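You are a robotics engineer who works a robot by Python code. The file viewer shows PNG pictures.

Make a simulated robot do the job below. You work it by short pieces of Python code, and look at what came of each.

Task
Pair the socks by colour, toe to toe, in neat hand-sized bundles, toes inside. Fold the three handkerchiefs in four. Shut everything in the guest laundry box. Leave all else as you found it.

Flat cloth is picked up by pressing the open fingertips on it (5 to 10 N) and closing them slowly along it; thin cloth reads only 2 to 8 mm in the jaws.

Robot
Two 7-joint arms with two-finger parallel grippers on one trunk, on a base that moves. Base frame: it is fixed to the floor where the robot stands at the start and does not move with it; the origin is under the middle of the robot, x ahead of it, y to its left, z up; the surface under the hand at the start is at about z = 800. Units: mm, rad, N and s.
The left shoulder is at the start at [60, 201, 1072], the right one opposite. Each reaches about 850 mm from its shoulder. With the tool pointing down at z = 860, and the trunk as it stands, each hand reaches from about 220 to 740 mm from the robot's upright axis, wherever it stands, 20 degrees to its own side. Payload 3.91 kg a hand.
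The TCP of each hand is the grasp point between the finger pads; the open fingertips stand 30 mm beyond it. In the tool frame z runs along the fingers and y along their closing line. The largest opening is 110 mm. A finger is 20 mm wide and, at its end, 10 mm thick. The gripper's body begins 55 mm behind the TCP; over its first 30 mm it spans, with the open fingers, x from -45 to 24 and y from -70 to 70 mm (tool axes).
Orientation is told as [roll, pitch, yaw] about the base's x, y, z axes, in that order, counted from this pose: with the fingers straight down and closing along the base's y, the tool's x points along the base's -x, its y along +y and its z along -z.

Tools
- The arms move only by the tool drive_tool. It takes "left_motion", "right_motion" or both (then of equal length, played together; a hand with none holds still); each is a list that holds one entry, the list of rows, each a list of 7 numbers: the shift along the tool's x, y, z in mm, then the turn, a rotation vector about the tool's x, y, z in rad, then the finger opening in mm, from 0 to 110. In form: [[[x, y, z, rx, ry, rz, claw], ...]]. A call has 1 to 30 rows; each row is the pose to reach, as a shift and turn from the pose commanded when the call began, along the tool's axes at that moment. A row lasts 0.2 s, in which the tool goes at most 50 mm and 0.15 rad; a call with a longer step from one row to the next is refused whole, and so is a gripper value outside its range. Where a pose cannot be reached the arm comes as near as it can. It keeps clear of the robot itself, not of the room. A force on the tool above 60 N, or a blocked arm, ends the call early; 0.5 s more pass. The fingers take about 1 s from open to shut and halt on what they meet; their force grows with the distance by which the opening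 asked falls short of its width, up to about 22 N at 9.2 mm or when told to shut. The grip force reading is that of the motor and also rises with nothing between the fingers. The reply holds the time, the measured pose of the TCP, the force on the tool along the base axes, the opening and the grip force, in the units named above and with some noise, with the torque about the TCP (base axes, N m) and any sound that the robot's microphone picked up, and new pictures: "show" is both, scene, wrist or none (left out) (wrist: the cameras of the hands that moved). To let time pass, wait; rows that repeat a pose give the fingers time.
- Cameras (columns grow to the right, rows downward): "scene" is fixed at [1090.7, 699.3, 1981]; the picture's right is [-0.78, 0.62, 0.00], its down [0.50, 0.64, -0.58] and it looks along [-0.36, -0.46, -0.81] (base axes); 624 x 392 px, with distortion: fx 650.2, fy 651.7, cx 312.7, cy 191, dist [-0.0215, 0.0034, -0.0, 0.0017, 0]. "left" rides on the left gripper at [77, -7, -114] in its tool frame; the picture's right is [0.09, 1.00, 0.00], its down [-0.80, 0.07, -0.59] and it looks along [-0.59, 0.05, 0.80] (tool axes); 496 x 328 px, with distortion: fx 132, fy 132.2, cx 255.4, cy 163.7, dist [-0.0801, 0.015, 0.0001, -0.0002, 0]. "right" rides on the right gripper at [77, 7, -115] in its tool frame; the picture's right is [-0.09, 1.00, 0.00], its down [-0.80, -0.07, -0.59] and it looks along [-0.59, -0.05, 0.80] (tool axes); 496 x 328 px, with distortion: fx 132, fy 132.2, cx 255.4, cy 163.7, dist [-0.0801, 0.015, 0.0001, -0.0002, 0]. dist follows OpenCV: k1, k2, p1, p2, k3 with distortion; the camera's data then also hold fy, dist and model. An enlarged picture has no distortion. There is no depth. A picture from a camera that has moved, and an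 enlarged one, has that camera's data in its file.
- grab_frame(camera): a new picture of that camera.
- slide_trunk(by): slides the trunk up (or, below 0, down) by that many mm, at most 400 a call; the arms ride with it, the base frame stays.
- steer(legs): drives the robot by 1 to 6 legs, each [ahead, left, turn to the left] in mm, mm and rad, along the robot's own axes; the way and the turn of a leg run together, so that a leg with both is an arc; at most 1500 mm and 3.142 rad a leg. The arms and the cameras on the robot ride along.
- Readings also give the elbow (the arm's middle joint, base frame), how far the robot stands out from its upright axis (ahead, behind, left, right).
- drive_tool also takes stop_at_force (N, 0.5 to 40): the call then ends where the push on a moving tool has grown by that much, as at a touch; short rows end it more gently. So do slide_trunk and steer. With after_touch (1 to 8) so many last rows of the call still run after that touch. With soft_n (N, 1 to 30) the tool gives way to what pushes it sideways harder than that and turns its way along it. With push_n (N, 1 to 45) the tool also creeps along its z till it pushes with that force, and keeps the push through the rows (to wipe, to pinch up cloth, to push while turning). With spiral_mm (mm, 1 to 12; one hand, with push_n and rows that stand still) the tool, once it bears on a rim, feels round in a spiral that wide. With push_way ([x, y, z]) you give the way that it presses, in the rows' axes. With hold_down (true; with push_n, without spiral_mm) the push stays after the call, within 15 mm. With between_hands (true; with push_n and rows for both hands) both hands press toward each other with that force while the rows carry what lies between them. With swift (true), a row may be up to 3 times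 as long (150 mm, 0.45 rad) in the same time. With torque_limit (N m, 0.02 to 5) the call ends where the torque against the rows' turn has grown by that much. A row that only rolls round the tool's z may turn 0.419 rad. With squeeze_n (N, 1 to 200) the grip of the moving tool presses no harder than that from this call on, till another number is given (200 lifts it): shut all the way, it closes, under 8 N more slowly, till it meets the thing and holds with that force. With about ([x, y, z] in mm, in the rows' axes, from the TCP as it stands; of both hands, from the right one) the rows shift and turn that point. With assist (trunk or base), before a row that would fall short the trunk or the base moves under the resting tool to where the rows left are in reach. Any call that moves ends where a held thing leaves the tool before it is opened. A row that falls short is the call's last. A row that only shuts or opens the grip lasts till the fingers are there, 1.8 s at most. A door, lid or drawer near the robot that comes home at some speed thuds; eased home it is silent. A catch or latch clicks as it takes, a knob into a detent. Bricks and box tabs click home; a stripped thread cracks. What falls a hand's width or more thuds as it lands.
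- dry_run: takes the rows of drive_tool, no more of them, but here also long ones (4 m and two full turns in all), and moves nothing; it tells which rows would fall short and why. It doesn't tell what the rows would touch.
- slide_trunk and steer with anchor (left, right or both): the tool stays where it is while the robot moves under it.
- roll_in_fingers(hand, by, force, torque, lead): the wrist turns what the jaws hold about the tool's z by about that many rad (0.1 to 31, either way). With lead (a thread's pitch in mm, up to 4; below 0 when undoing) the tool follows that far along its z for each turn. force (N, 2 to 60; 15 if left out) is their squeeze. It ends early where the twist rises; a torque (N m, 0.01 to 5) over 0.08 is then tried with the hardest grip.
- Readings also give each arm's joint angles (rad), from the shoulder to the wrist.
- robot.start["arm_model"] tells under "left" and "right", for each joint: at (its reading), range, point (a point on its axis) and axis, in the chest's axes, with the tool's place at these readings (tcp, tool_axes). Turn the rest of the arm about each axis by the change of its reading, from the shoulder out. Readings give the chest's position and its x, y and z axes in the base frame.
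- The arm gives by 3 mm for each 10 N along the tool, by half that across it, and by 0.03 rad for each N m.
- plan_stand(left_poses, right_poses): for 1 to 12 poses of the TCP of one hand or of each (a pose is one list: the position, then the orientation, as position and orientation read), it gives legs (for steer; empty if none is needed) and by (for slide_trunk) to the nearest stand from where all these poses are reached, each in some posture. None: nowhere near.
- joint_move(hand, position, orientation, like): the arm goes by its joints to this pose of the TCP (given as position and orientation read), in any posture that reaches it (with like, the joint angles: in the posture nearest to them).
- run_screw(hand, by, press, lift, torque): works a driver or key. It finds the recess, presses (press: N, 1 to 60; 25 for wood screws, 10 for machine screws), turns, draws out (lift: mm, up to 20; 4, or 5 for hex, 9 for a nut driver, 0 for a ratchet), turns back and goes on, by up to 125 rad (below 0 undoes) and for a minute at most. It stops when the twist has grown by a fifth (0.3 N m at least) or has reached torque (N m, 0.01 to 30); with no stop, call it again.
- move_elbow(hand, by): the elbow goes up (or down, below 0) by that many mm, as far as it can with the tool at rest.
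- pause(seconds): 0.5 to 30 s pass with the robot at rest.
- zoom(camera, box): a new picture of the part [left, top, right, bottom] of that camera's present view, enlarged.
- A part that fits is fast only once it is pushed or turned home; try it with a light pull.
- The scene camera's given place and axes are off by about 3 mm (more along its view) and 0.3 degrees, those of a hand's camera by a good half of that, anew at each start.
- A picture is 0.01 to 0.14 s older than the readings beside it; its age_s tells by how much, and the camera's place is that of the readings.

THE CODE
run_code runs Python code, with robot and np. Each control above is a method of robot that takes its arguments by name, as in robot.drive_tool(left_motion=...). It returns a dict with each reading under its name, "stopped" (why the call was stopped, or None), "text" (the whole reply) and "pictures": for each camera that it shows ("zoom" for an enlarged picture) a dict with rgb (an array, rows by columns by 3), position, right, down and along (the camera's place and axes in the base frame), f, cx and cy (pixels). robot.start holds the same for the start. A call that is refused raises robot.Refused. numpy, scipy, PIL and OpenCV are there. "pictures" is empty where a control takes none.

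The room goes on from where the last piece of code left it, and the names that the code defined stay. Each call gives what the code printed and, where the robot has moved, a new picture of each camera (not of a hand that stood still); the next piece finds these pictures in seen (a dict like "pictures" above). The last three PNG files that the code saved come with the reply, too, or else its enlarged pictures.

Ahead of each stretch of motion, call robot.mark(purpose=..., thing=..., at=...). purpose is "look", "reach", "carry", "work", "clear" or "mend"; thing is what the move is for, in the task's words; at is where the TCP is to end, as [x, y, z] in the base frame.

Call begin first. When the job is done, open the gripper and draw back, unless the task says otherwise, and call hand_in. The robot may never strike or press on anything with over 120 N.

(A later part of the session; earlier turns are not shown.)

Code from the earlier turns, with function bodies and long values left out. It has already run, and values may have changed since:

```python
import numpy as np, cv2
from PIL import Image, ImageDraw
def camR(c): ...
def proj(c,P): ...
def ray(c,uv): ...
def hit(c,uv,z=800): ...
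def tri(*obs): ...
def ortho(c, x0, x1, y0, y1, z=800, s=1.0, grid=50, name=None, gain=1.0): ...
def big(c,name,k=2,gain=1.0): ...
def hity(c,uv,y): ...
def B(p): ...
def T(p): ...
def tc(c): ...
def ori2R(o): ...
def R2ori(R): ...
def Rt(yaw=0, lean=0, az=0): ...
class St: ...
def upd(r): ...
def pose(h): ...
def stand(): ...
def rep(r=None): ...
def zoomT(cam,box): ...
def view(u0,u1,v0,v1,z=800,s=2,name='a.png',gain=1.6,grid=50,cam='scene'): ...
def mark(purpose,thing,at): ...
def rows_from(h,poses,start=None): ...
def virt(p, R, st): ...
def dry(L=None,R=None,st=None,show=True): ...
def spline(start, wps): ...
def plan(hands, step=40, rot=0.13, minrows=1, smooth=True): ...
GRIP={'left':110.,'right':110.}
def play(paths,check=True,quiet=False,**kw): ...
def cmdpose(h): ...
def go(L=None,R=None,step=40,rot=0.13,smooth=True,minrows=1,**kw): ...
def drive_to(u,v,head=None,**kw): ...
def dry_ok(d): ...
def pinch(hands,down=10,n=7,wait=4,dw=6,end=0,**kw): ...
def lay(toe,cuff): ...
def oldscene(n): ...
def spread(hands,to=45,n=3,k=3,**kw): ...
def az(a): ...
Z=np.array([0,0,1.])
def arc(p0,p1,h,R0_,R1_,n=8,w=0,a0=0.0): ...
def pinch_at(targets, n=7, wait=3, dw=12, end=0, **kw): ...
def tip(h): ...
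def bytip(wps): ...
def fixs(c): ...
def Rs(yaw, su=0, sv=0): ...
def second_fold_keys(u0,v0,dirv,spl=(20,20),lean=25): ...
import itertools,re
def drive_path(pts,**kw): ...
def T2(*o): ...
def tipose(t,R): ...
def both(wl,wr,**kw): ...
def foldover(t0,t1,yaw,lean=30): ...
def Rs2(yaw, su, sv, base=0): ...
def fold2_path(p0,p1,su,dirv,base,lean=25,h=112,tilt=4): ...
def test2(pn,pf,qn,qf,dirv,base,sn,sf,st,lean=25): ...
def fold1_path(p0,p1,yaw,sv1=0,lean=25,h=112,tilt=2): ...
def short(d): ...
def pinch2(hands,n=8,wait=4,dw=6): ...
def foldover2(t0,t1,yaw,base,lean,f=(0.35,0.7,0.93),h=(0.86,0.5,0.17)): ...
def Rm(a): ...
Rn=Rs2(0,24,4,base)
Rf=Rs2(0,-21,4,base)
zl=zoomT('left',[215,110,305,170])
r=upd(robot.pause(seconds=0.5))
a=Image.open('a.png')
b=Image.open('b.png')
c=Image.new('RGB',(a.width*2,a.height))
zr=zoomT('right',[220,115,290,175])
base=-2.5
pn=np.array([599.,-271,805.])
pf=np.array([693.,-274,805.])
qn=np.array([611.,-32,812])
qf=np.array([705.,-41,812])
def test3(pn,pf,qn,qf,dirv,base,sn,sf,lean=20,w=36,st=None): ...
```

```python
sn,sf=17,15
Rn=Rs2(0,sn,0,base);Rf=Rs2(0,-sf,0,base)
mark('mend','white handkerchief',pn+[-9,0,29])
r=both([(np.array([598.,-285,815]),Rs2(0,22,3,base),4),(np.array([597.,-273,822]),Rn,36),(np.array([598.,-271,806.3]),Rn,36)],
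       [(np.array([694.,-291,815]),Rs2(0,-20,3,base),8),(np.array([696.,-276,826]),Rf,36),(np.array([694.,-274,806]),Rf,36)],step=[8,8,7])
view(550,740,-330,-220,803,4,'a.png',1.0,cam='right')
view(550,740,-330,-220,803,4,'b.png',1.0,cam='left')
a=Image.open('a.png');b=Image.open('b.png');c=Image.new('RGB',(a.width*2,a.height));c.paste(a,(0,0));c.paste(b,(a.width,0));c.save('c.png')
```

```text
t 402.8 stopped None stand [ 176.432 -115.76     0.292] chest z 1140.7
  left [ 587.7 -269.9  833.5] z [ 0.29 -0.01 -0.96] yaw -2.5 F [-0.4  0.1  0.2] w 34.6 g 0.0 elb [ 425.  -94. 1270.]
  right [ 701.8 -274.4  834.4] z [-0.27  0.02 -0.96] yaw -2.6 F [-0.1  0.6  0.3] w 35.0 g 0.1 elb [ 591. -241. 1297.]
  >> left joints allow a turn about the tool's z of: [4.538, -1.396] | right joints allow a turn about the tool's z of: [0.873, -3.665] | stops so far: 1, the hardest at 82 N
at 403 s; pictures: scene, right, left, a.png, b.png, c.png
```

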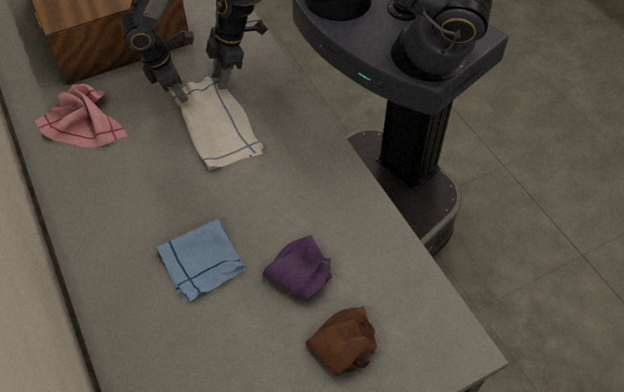

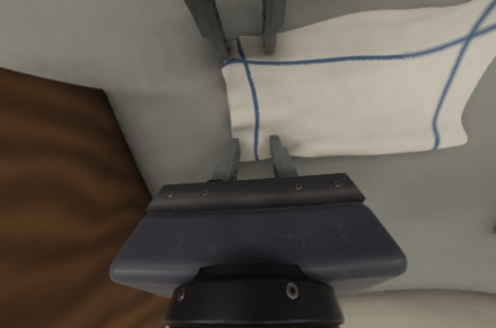

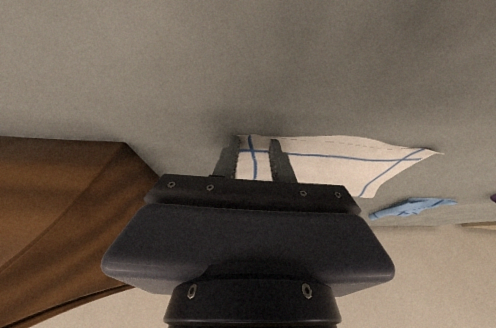

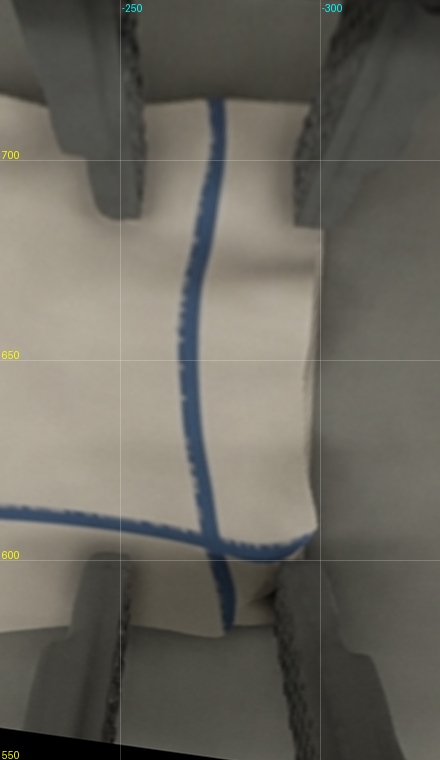

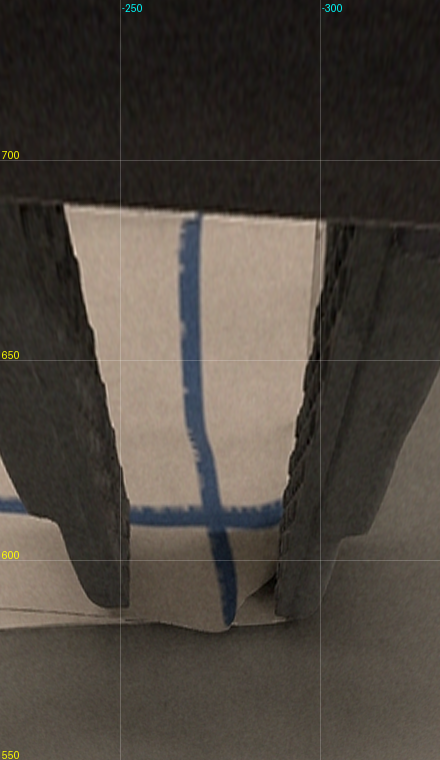

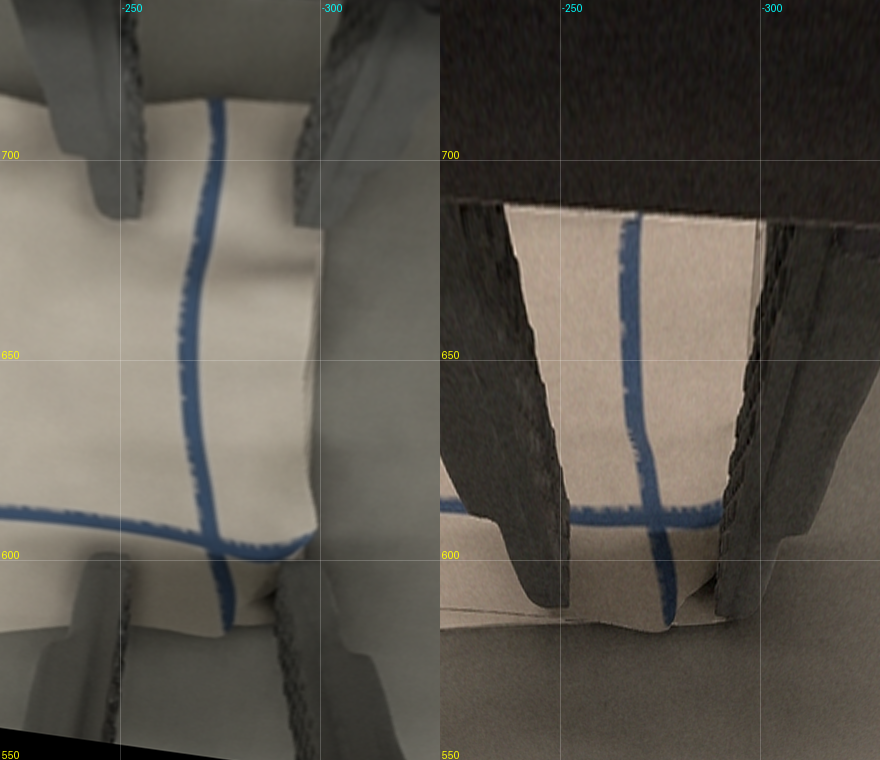

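```python
r=go(L=bytip([(np.array([600.,-270,815]),Rn,36),(np.array([606.,-269,814]),Rn,36),(np.array([606.,-269,806.3]),Rn,36)]),step=7,quiet=True)
mark('work','white handkerchief',pose('left')[0])
r=pinch2(['left','right'],n=9,wait=4,dw=6)
zl=zoomT('left',[215,110,305,170]);zr=zoomT('right',[200,20,320,170])
big(zl,'a.png',2);big(zr,'b.png',2)
print(tip('left'),tip('right'))
view(540,780,-340,40,803,3,'w2.png',1.0);
```

```text
t 412.1 stopped None stand [ 176.432 -115.76     0.292] chest z 1140.7
  left [ 599.8 -270.   833.2] z [ 0.3  -0.02 -0.95] yaw -2.6 F [ 0.1 -1.3  9.5] w 1.9 g 20.1 elb [ 431.  -89. 1265.]
  right [ 701.1 -274.7  832.8] z [-0.26  0.01 -0.97] yaw -2.7 F [-0.5 -0.3  8.1] w 6.4 g 2.6 elb [ 591. -240. 1296.]
  >> left joints allow a turn about the tool's z of: [4.538, -1.745] | right joints allow a turn about the tool's z of: [1.047, -3.665] | stops so far: 1, the hardest at 82 N
['left_mean force: [-0.42, -0.65, 8.94]', 'right_mean force: [-0.58, -0.39, 9.26]']
[ 608.74736285 -270.64197078  804.55885385] [ 693.3039535  -274.29594906  803.83156833]
at 412 s; pictures: scene, right, left, a.png, b.png, w2.png
```

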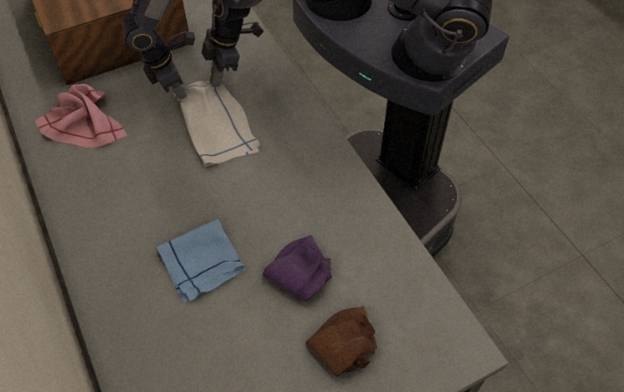

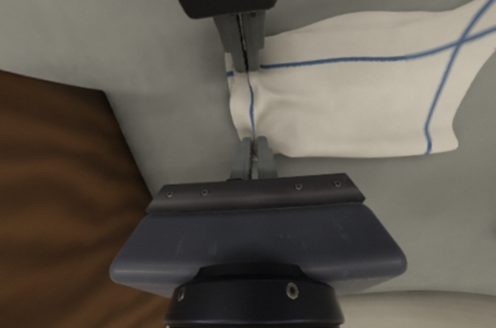

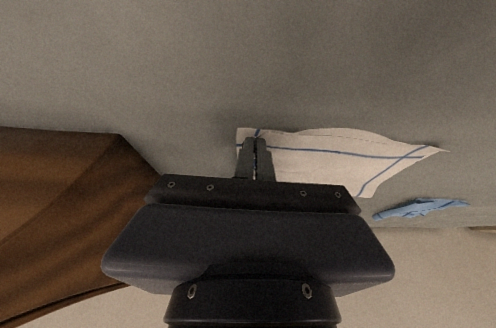

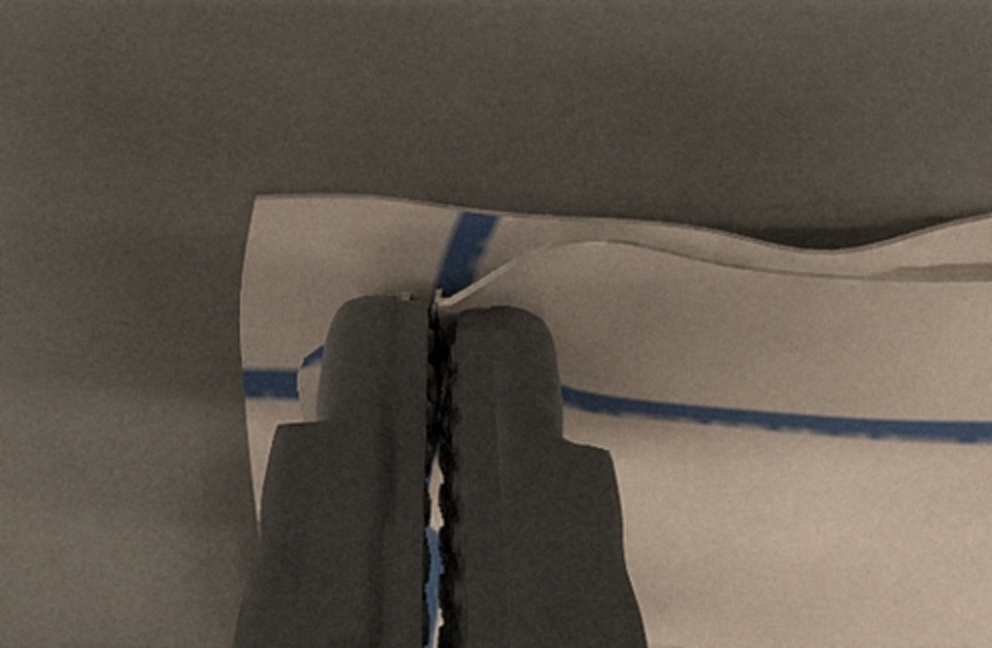

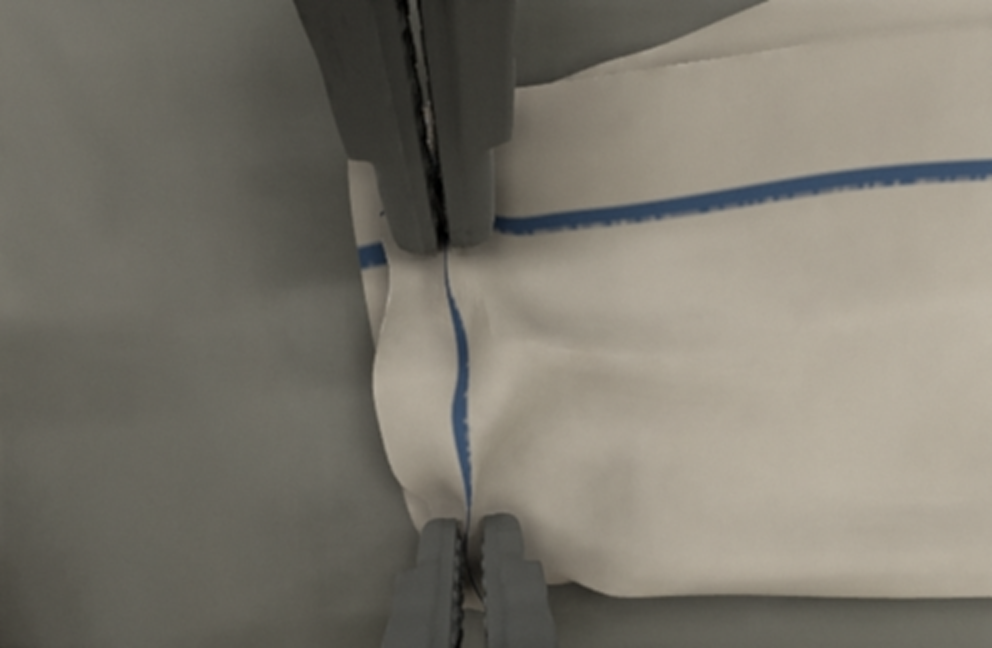

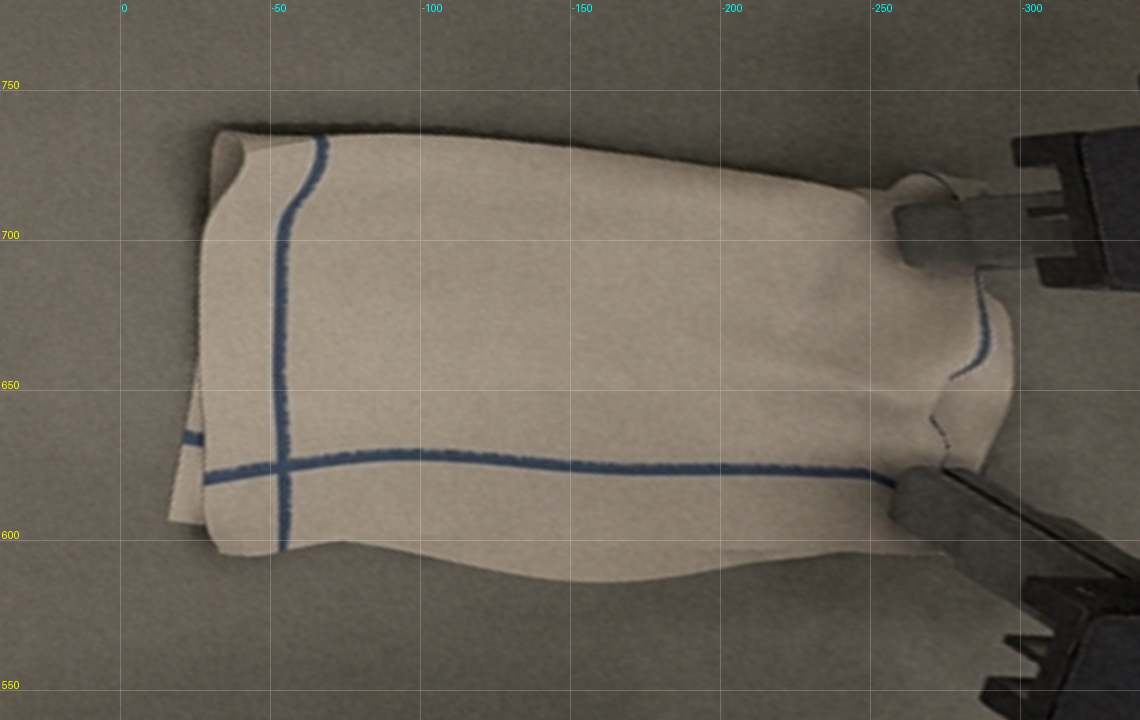

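```python
mark('mend','white handkerchief',[606,-278,850])
r=upd(robot.drive_tool(right_motion=[[[0,0,0,0,0,0,0]]*2]));rep(r)
```

```text
t 412.6 stopped None stand [ 176.432 -115.76     0.292] chest z 1140.7
  left [ 599.8 -270.   833.2] z [ 0.3  -0.02 -0.95] yaw -2.6 F [ 0.1 -1.3  9.4] w 1.9 g 20.1 elb [ 431.  -89. 1265.]
  right [ 701.1 -274.7  832.8] z [-0.26  0.01 -0.97] yaw -2.7 F [-0.5 -0.4  7.8] w 6.4 g 1.7 elb [ 591. -240. 1296.]
  >> right joints allow a turn about the tool's z of: [1.047, -3.665] | stops so far: 1, the hardest at 82 N
at 413 s; pictures: scene
```

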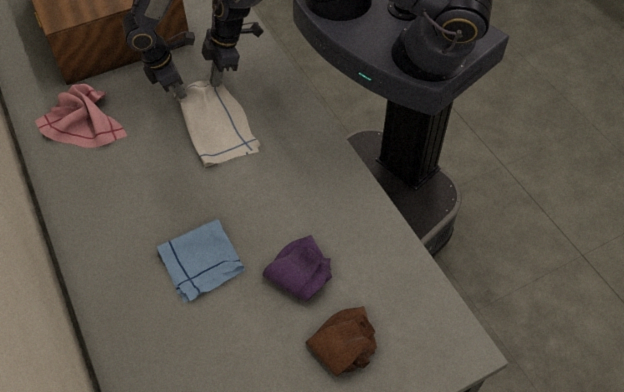

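```python
r=upd(robot.drive_tool(right_motion=[[[0,0,0,0,0,0,7]]*2+[[0,0,0,0,0,0,0]]*3]));rep(r)
zr=zoomT('right',[220,115,290,175]);big(zr,'d.png',2,1.2)
```

```text
t 415.1 stopped None stand [ 176.432 -115.76     0.292] chest z 1140.7
  left [ 600.  -270.1  833.2] z [ 0.3  -0.02 -0.95] yaw -2.6 F [-0.1 -1.2  9.6] w 1.9 g 20.5 elb [ 431.  -89. 1265.]
  right [ 701.4 -274.9  833. ] z [-0.26  0.01 -0.97] yaw -2.7 F [-0.1  0.2  2. ] w 1.9 g 22.3 elb [ 591. -240. 1296.]
  >> right joints allow a turn about the tool's z of: [1.047, -3.665] | stops so far: 1, the hardest at 82 N
at 415 s; pictures: scene, right, d.png
```

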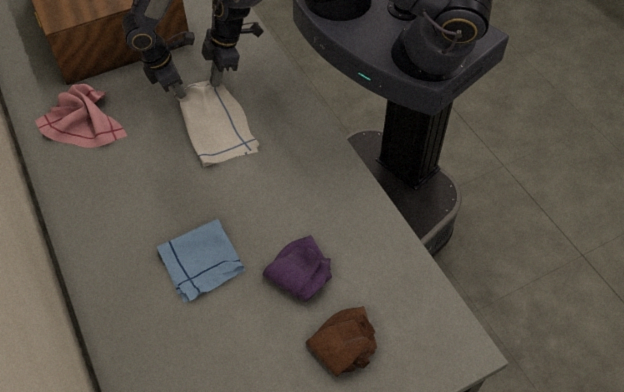

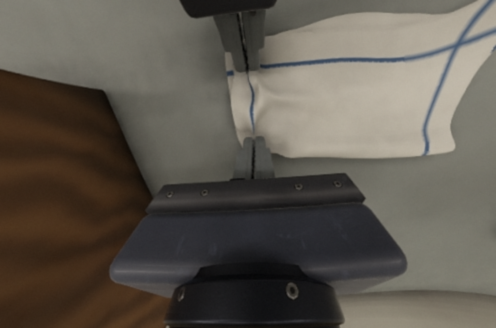

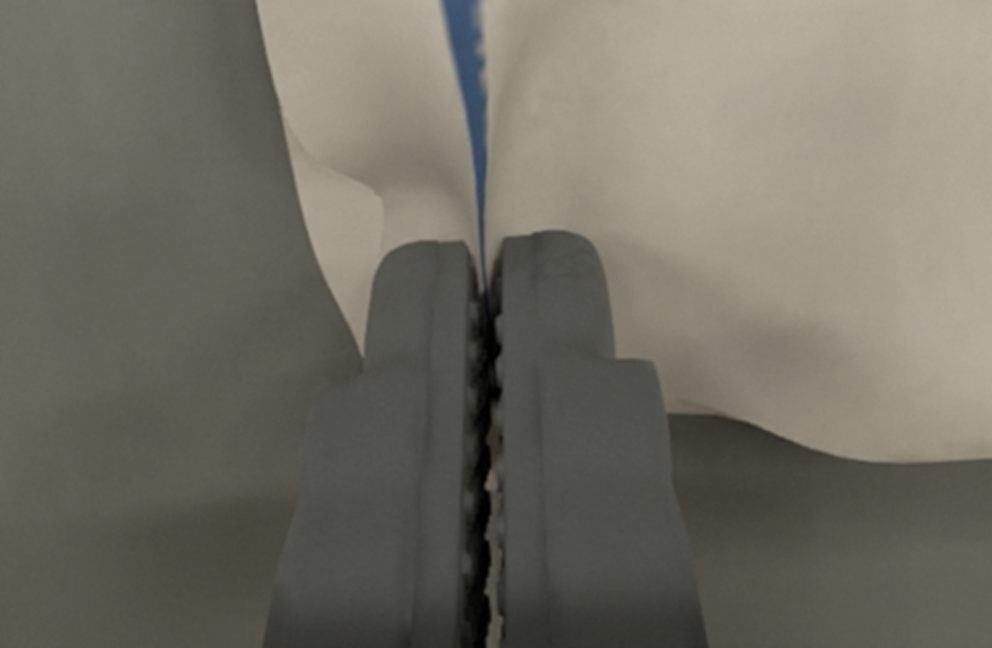

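```python
mark('mend','white handkerchief',[596,-285,870])
r=go(L=bytip([(np.array([608.,-271,809]),Rn,14)]),minrows=3,quiet=True)
Rn2=Rs2(0,12,2,base);Rf2=Rs2(0,-22,0,base)
r=both([(np.array([604.,-274,826]),Rn,24),(np.array([596.,-282,842]),Rn2,40)],[(np.array([692.,-272,820]),Rs2(0,-18,0,base),0),(np.array([686.,-264,852]),Rf2,0)],step=12)
zl=zoomT('left',[205,95,315,180]);zr=zoomT('right',[190,30,320,170])
big(zl,'a.png',2,1.2);big(zr,'b.png',2)
view(540,780,-340,40,803,3,'w2.png',1.0);
```

```text
t 417.7 stopped None stand [ 176.432 -115.76     0.292] chest z 1140.6
  left [ 589.3 -283.   872.2] z [ 0.2   0.03 -0.98] yaw -2.8 F [-0.2  0.3 -0.7] w 39.8 g 0.1 elb [ 433.  -79. 1277.]
  right [ 696.1 -264.5  876.3] z [-0.37  0.02 -0.93] yaw -2.8 F [-0.1  0.3 -0.7] w 1.9 g 22.0 elb [ 580. -238. 1314.]
  >> left joints allow a turn about the tool's z of: [4.363, -1.047] | right joints allow a turn about the tool's z of: [0.698, -3.665] | stops so far: 1, the hardest at 82 N
at 418 s; pictures: scene, right, left, a.png, b.png, w2.png
```

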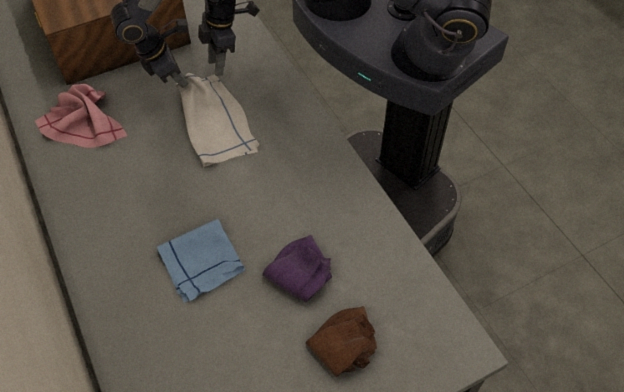

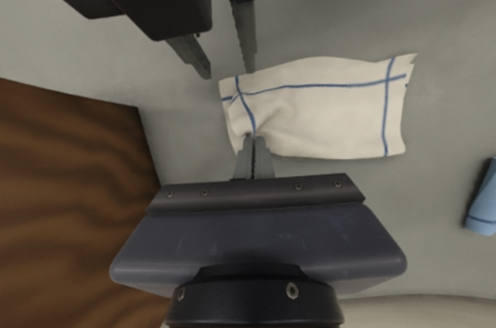

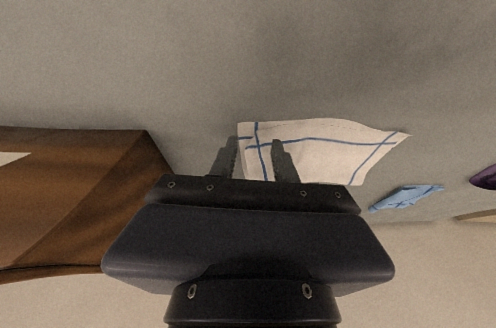

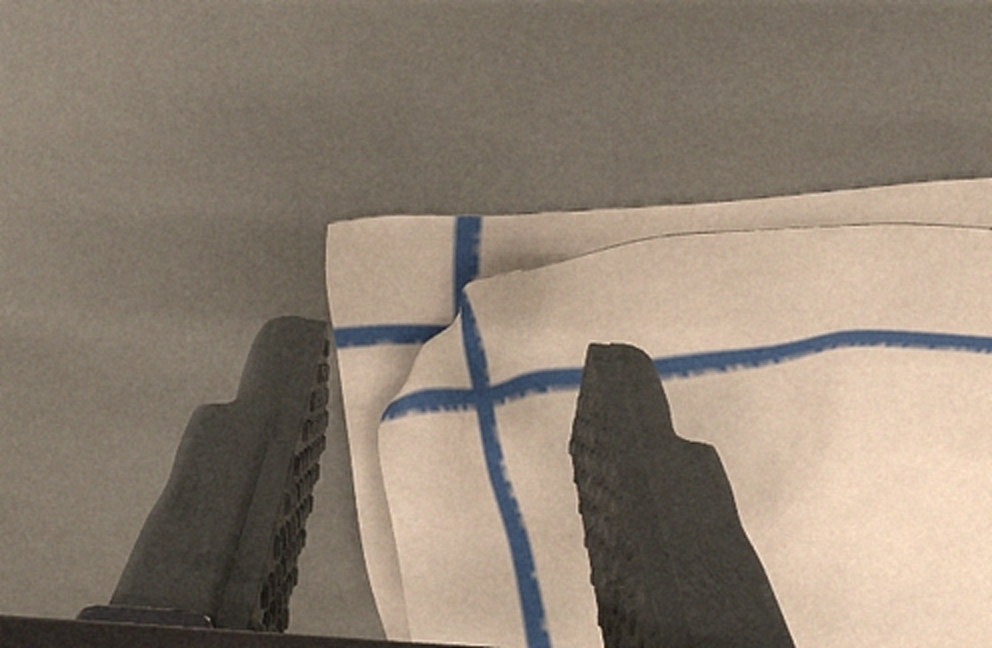

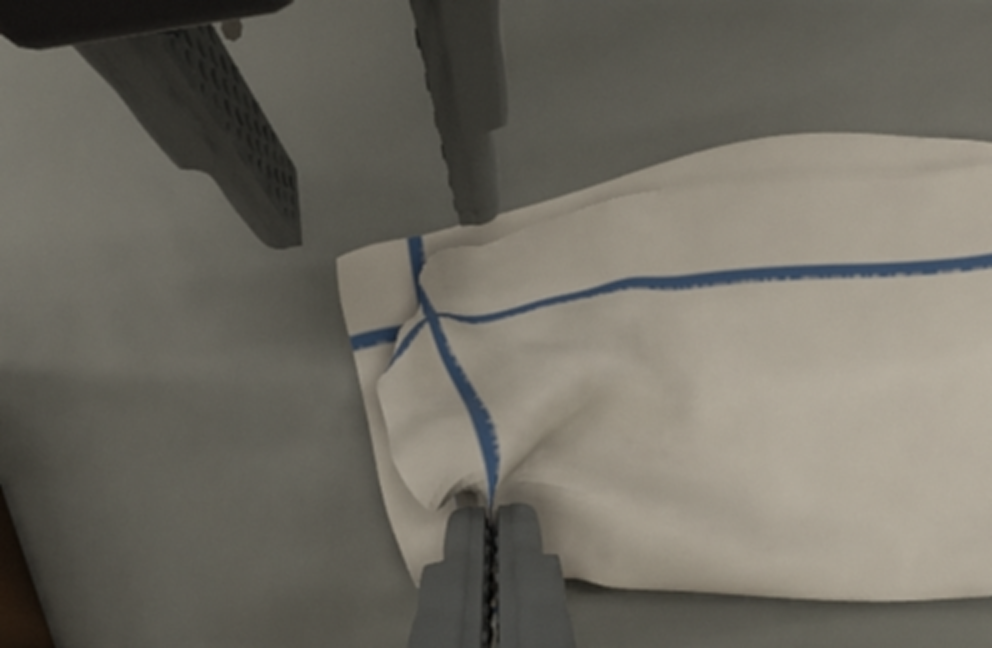

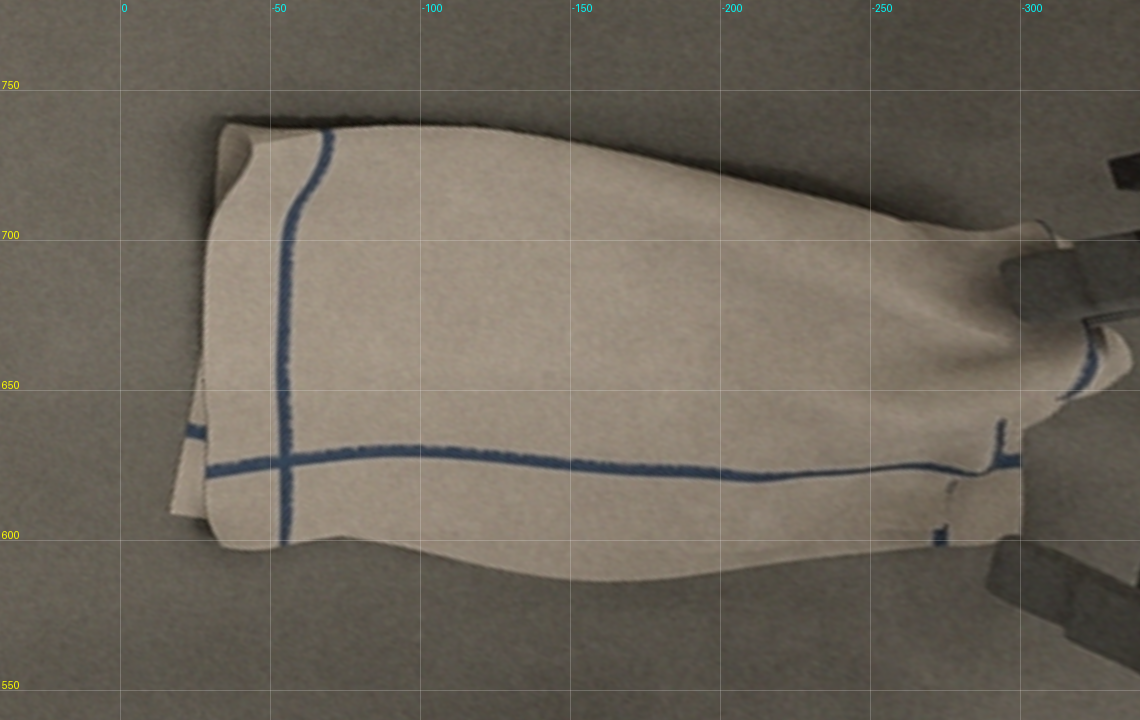

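```python
mark('mend','white handkerchief',[607,-278,850])
Rn2=Rs2(0,4,1.5,base);Rf2=Rs2(0,-28,0,base)
r=both([(np.array([600.,-280,838]),Rs2(0,8,2,base),38),(np.array([607.,-277,826]),Rn2,38)],[(np.array([684.,-271,830]),Rs2(0,-27,0,base),0),(np.array([686.,-277,811]),Rf2,0)],step=10)
view(550,740,-330,-220,803,4,'a.png',1.0,cam='right')
view(550,740,-330,-220,803,4,'b.png',1.0,cam='left')
a=Image.open('a.png');b=Image.open('b.png');c=Image.new('RGB',(a.width*2,a.height));c.paste(a,(0,0));c.paste(b,(a.width,0));c.save('c.png')
zl=zoomT('left',[205,95,315,180]);big(zl,'d.png',2,1.2)
view(540,780,-340,40,803,3,'w2.png',1.0);
```

```text
t 419.3 stopped None stand [ 176.432 -115.76     0.292] chest z 1140.6
  left [ 605.  -277.3  855.5] z [ 0.08  0.02 -1.  ] yaw -2.7 F [-0.3  0.  -0.4] w 39.8 g 0.1 elb [ 457.  -64. 1244.]
  right [ 700.2 -277.2  837. ] z [-0.47  0.02 -0.88] yaw -2.2 F [-0.3  0.6  0. ] w 1.9 g 21.9 elb [ 606. -244. 1265.]
  >> left joints allow a turn about the tool's z of: [4.189, -2.094] | right joints allow a turn about the tool's z of: [0.873, -3.491] | stops so far: 1, the hardest at 82 N
at 419 s; pictures: scene, right, left, c.png, d.png, w2.png
```

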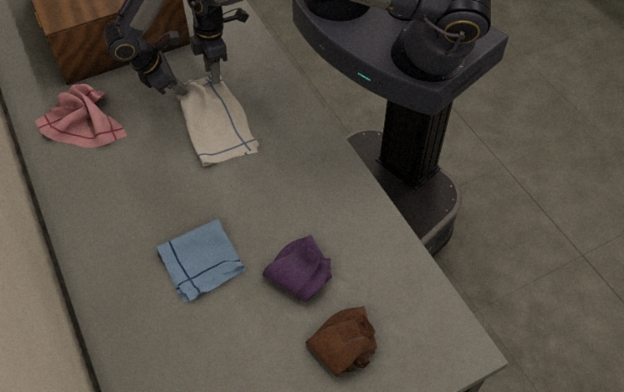

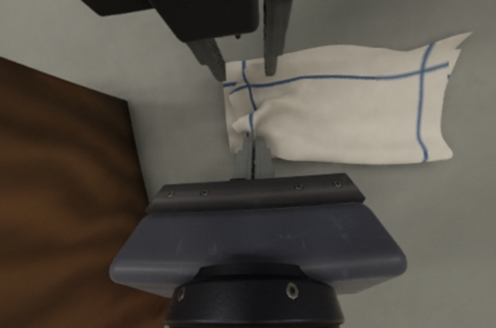

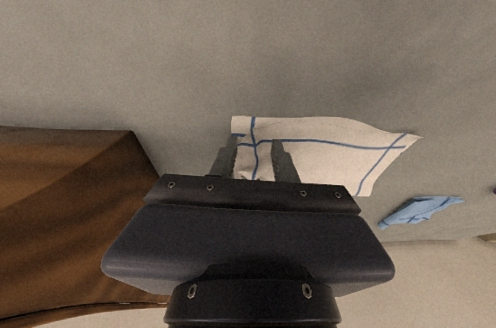

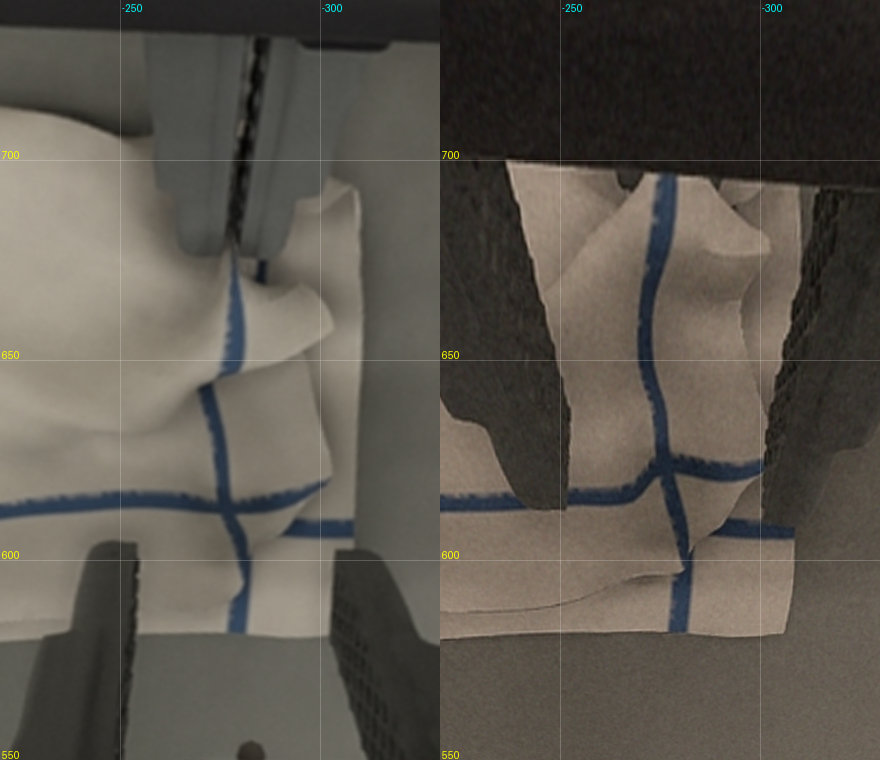

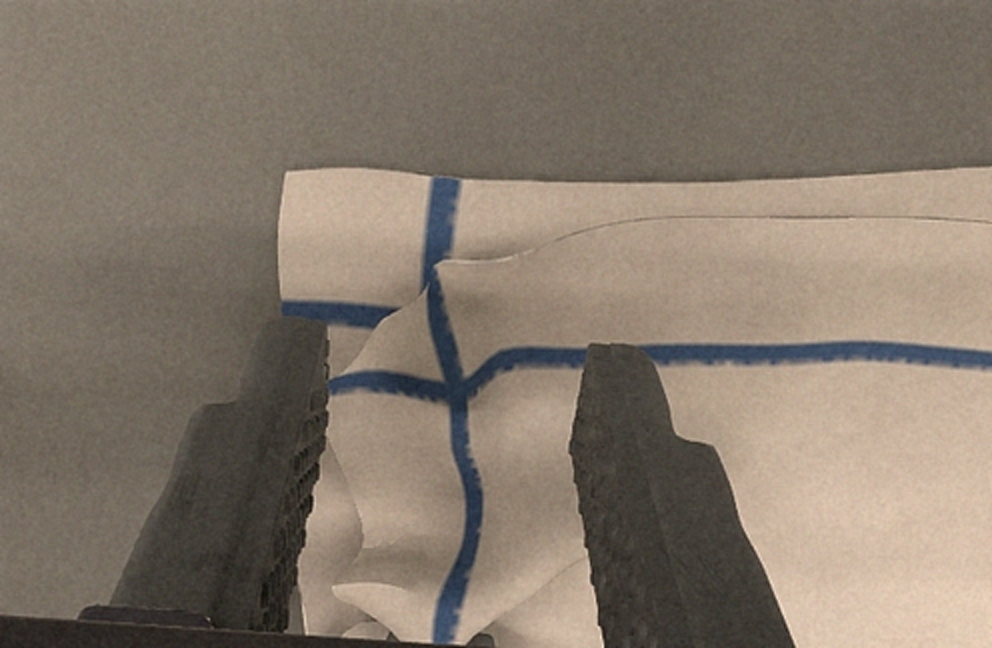

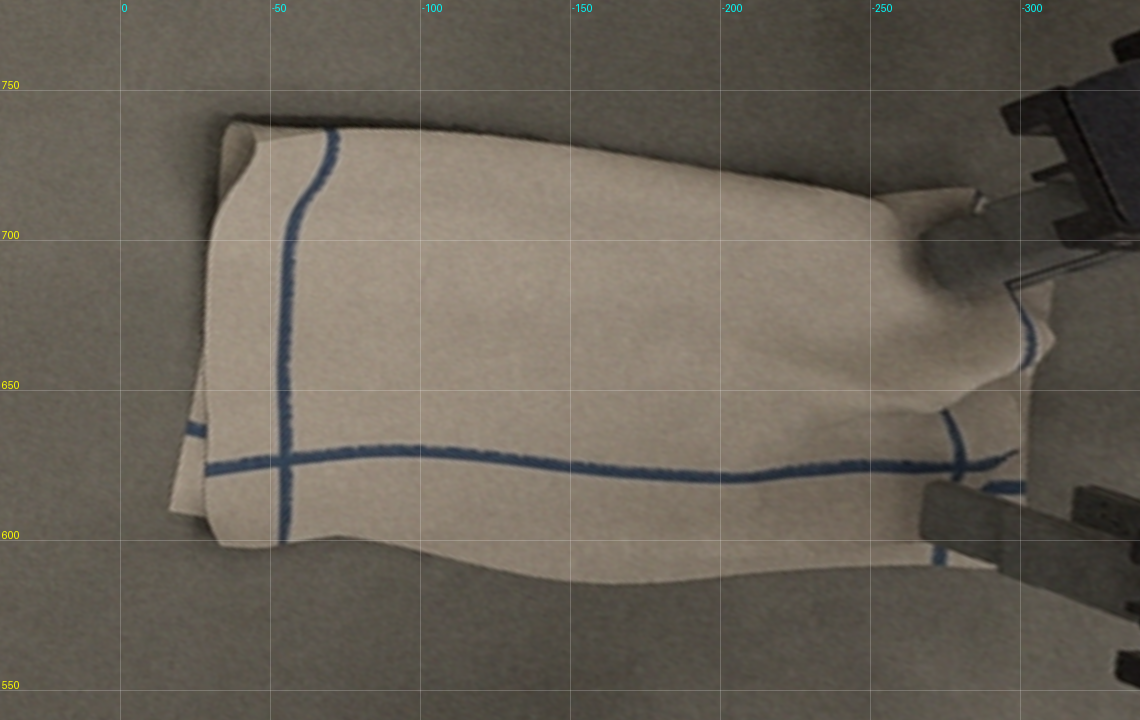

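```python
mark('mend','white handkerchief',[600,-279,832])
GRIP['left']=39.8
r=go(L=bytip([(np.array([603.,-279,812]),Rn2,39.8),(np.array([603.,-279,804.3]),Rn2,39.8)]),step=[12,6],quiet=True)
def pinch3(hands,n=8,wait=4,dw=6):
    # as pinch2, but the last step to shut is a long one
    args={};k=int(np.ceil((max(GRIP[h] for h in hands)-13)/dw))
    for h in hands:
        w=GRIP[h];args[h+'_motion']=[[[0,0,0,0,0,0,w]]*wait+[[0,0,0,0,0,0,float(x)] for x in np.linspace(w,13,k+1)[1:]]+[[0,0,0,0,0,0,0]]*2]
    r=upd(robot.drive_tool(**args,push_n=n))
    for h in hands: GRIP[h]=0
    rep(r);return r
r=pinch3(['left'],n=9)
zl=zoomT('left',[215,110,305,170]);zr=zoomT('right',[200,30,310,170])
big(zl,'a.png',2,1.3);big(zr,'b.png',2)
print(tip('left'),tip('right'))
view(540,780,-340,40,803,3,'w2.png',1.0);
```

```text
t 433.2 stopped None stand [ 176.432 -115.76     0.292] chest z 1140.6
  left [ 602.8 -280.2  831.9] z [ 0.07  0.02 -1.  ] yaw -2.1 F [-1.   0.9  7.7] w 5.4 g 3.3 elb [ 458.  -72. 1227.]
  right [ 700.1 -277.1  837.3] z [-0.47  0.02 -0.88] yaw -2.1 F [-0.5  0.5 -0.1] w 1.9 g 21.7 elb [ 606. -244. 1265.]
  >> left joints allow a turn about the tool's z of: [4.189, -2.269] | stops so far: 1, the hardest at 82 N
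[ 605.03166995 -279.57452805  801.98634361] [ 685.97652395 -276.6106726   810.8583576 ]
at 433 s; pictures: scene, left, a.png, b.png, w2.png
```

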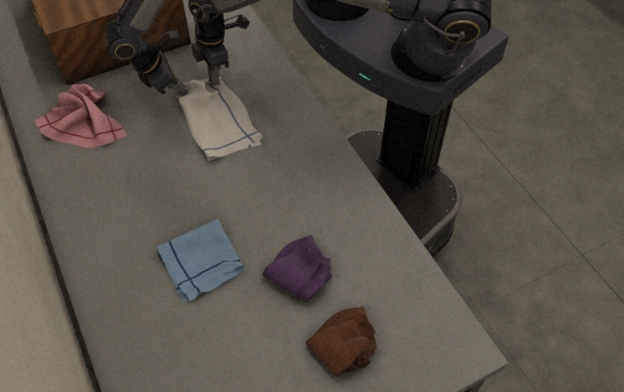

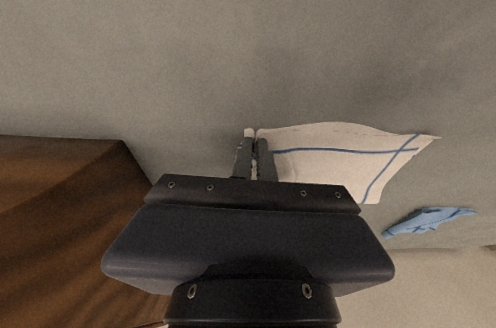

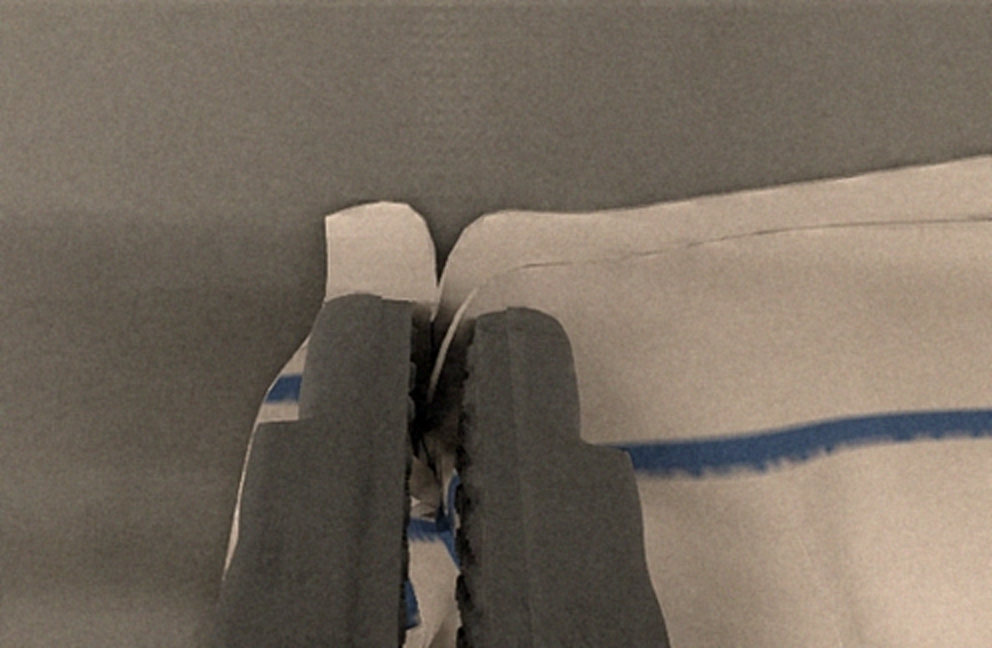

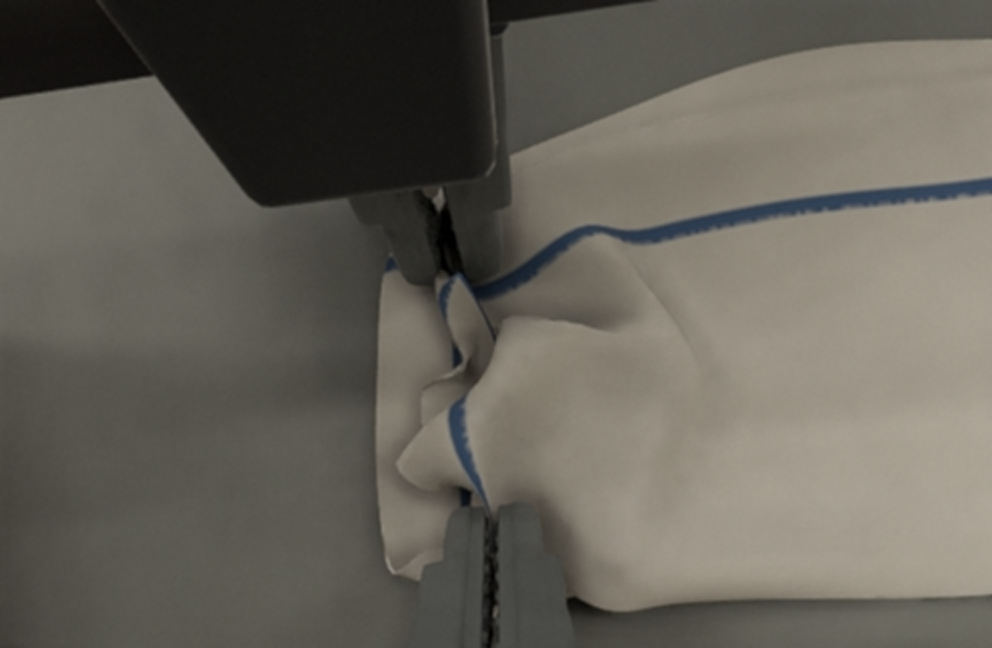

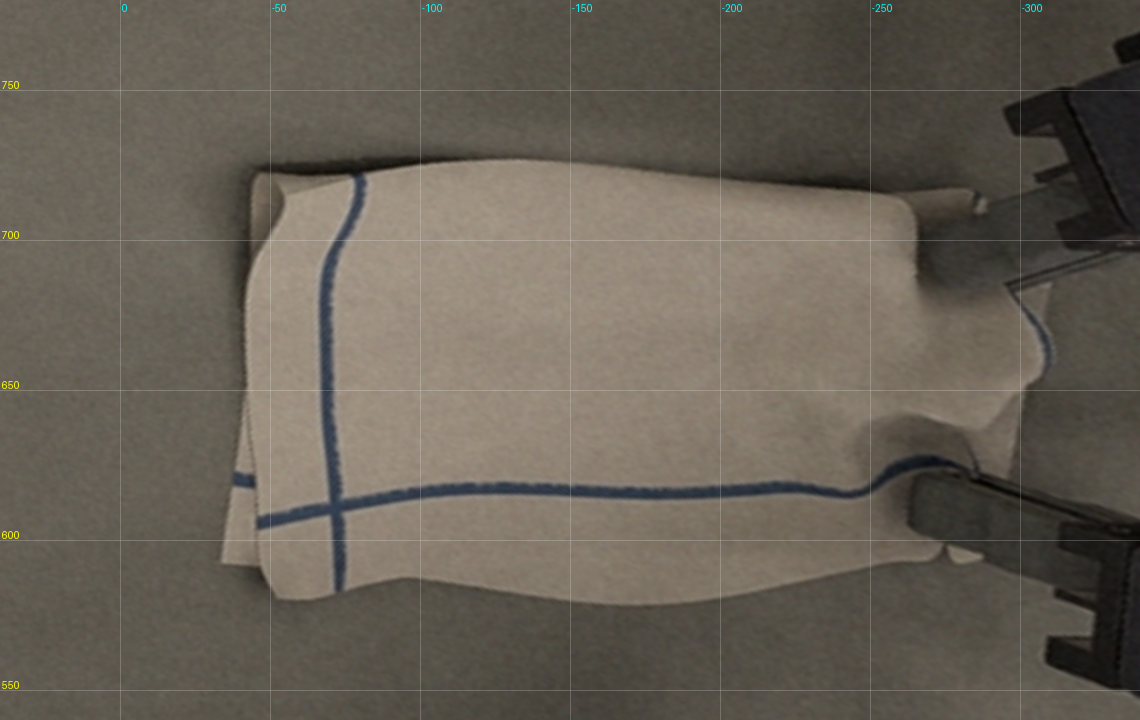

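```python
base=-3
p0n=tip('left');p0f=tip('right');qn=np.array([607.,-64,812]);qf=np.array([695.,-70,812])
def path2(p0,p1,su0,su1,dirv,base,lean,h,fr=(0.04,0.22,0.5,0.78,0.95,1.0),hs=(0.22,0.72,1.0,0.7,0.24,0)):
    out=[]
    for a,b in zip(fr,hs):
        p=p0+(p1-p0)*a;p[2]=p0[2]+(p1[2]-p0[2])*a+h*b
        out.append((p,Rs2(0,su0+(su1-su0)*min(1,a*2),-dirv*lean*min(1,a*1.1),base),0))
    return out
wl=path2(p0n,qn,4,14,1,base,32,82);wr=path2(p0f+[3,0,-4],qf,-28,-19,1,base,32,82)
mark('work','white handkerchief',qn+[0,16,26])
r=both(wl[:3],wr[:3],step=[12,25,28])
zl=zoomT('left',[200,90,320,180]);big(zl,'a.png',2,1.3)
zs=zoomT('scene',[150,50,290,180]);big(zs,'b.png',2,1.2)
```

```text
t 435.9 stopped None stand [ 176.413 -115.662    0.292] chest z 1140.7
  left [ 598.4 -162.   914.9] z [ 0.22 -0.31 -0.93] yaw -3.3 F [-0.6 -0.6 -0.2] w 2.6 g 22.3 elb [ 443.   68. 1347.]
  right [ 702.2 -164.8  919.1] z [-0.34 -0.26 -0.9 ] yaw -3.3 F [-0.1  0.4 -0.3] w 1.9 g 21.2 elb [ 538. -132. 1315.]
  >> left joints allow a turn about the tool's z of: [4.363, -3.491] | right joints allow a turn about the tool's z of: [1.222, -4.014] | stops so far: 1, the hardest at 82 N
at 436 s; pictures: scene, right, left, a.png, b.png
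```

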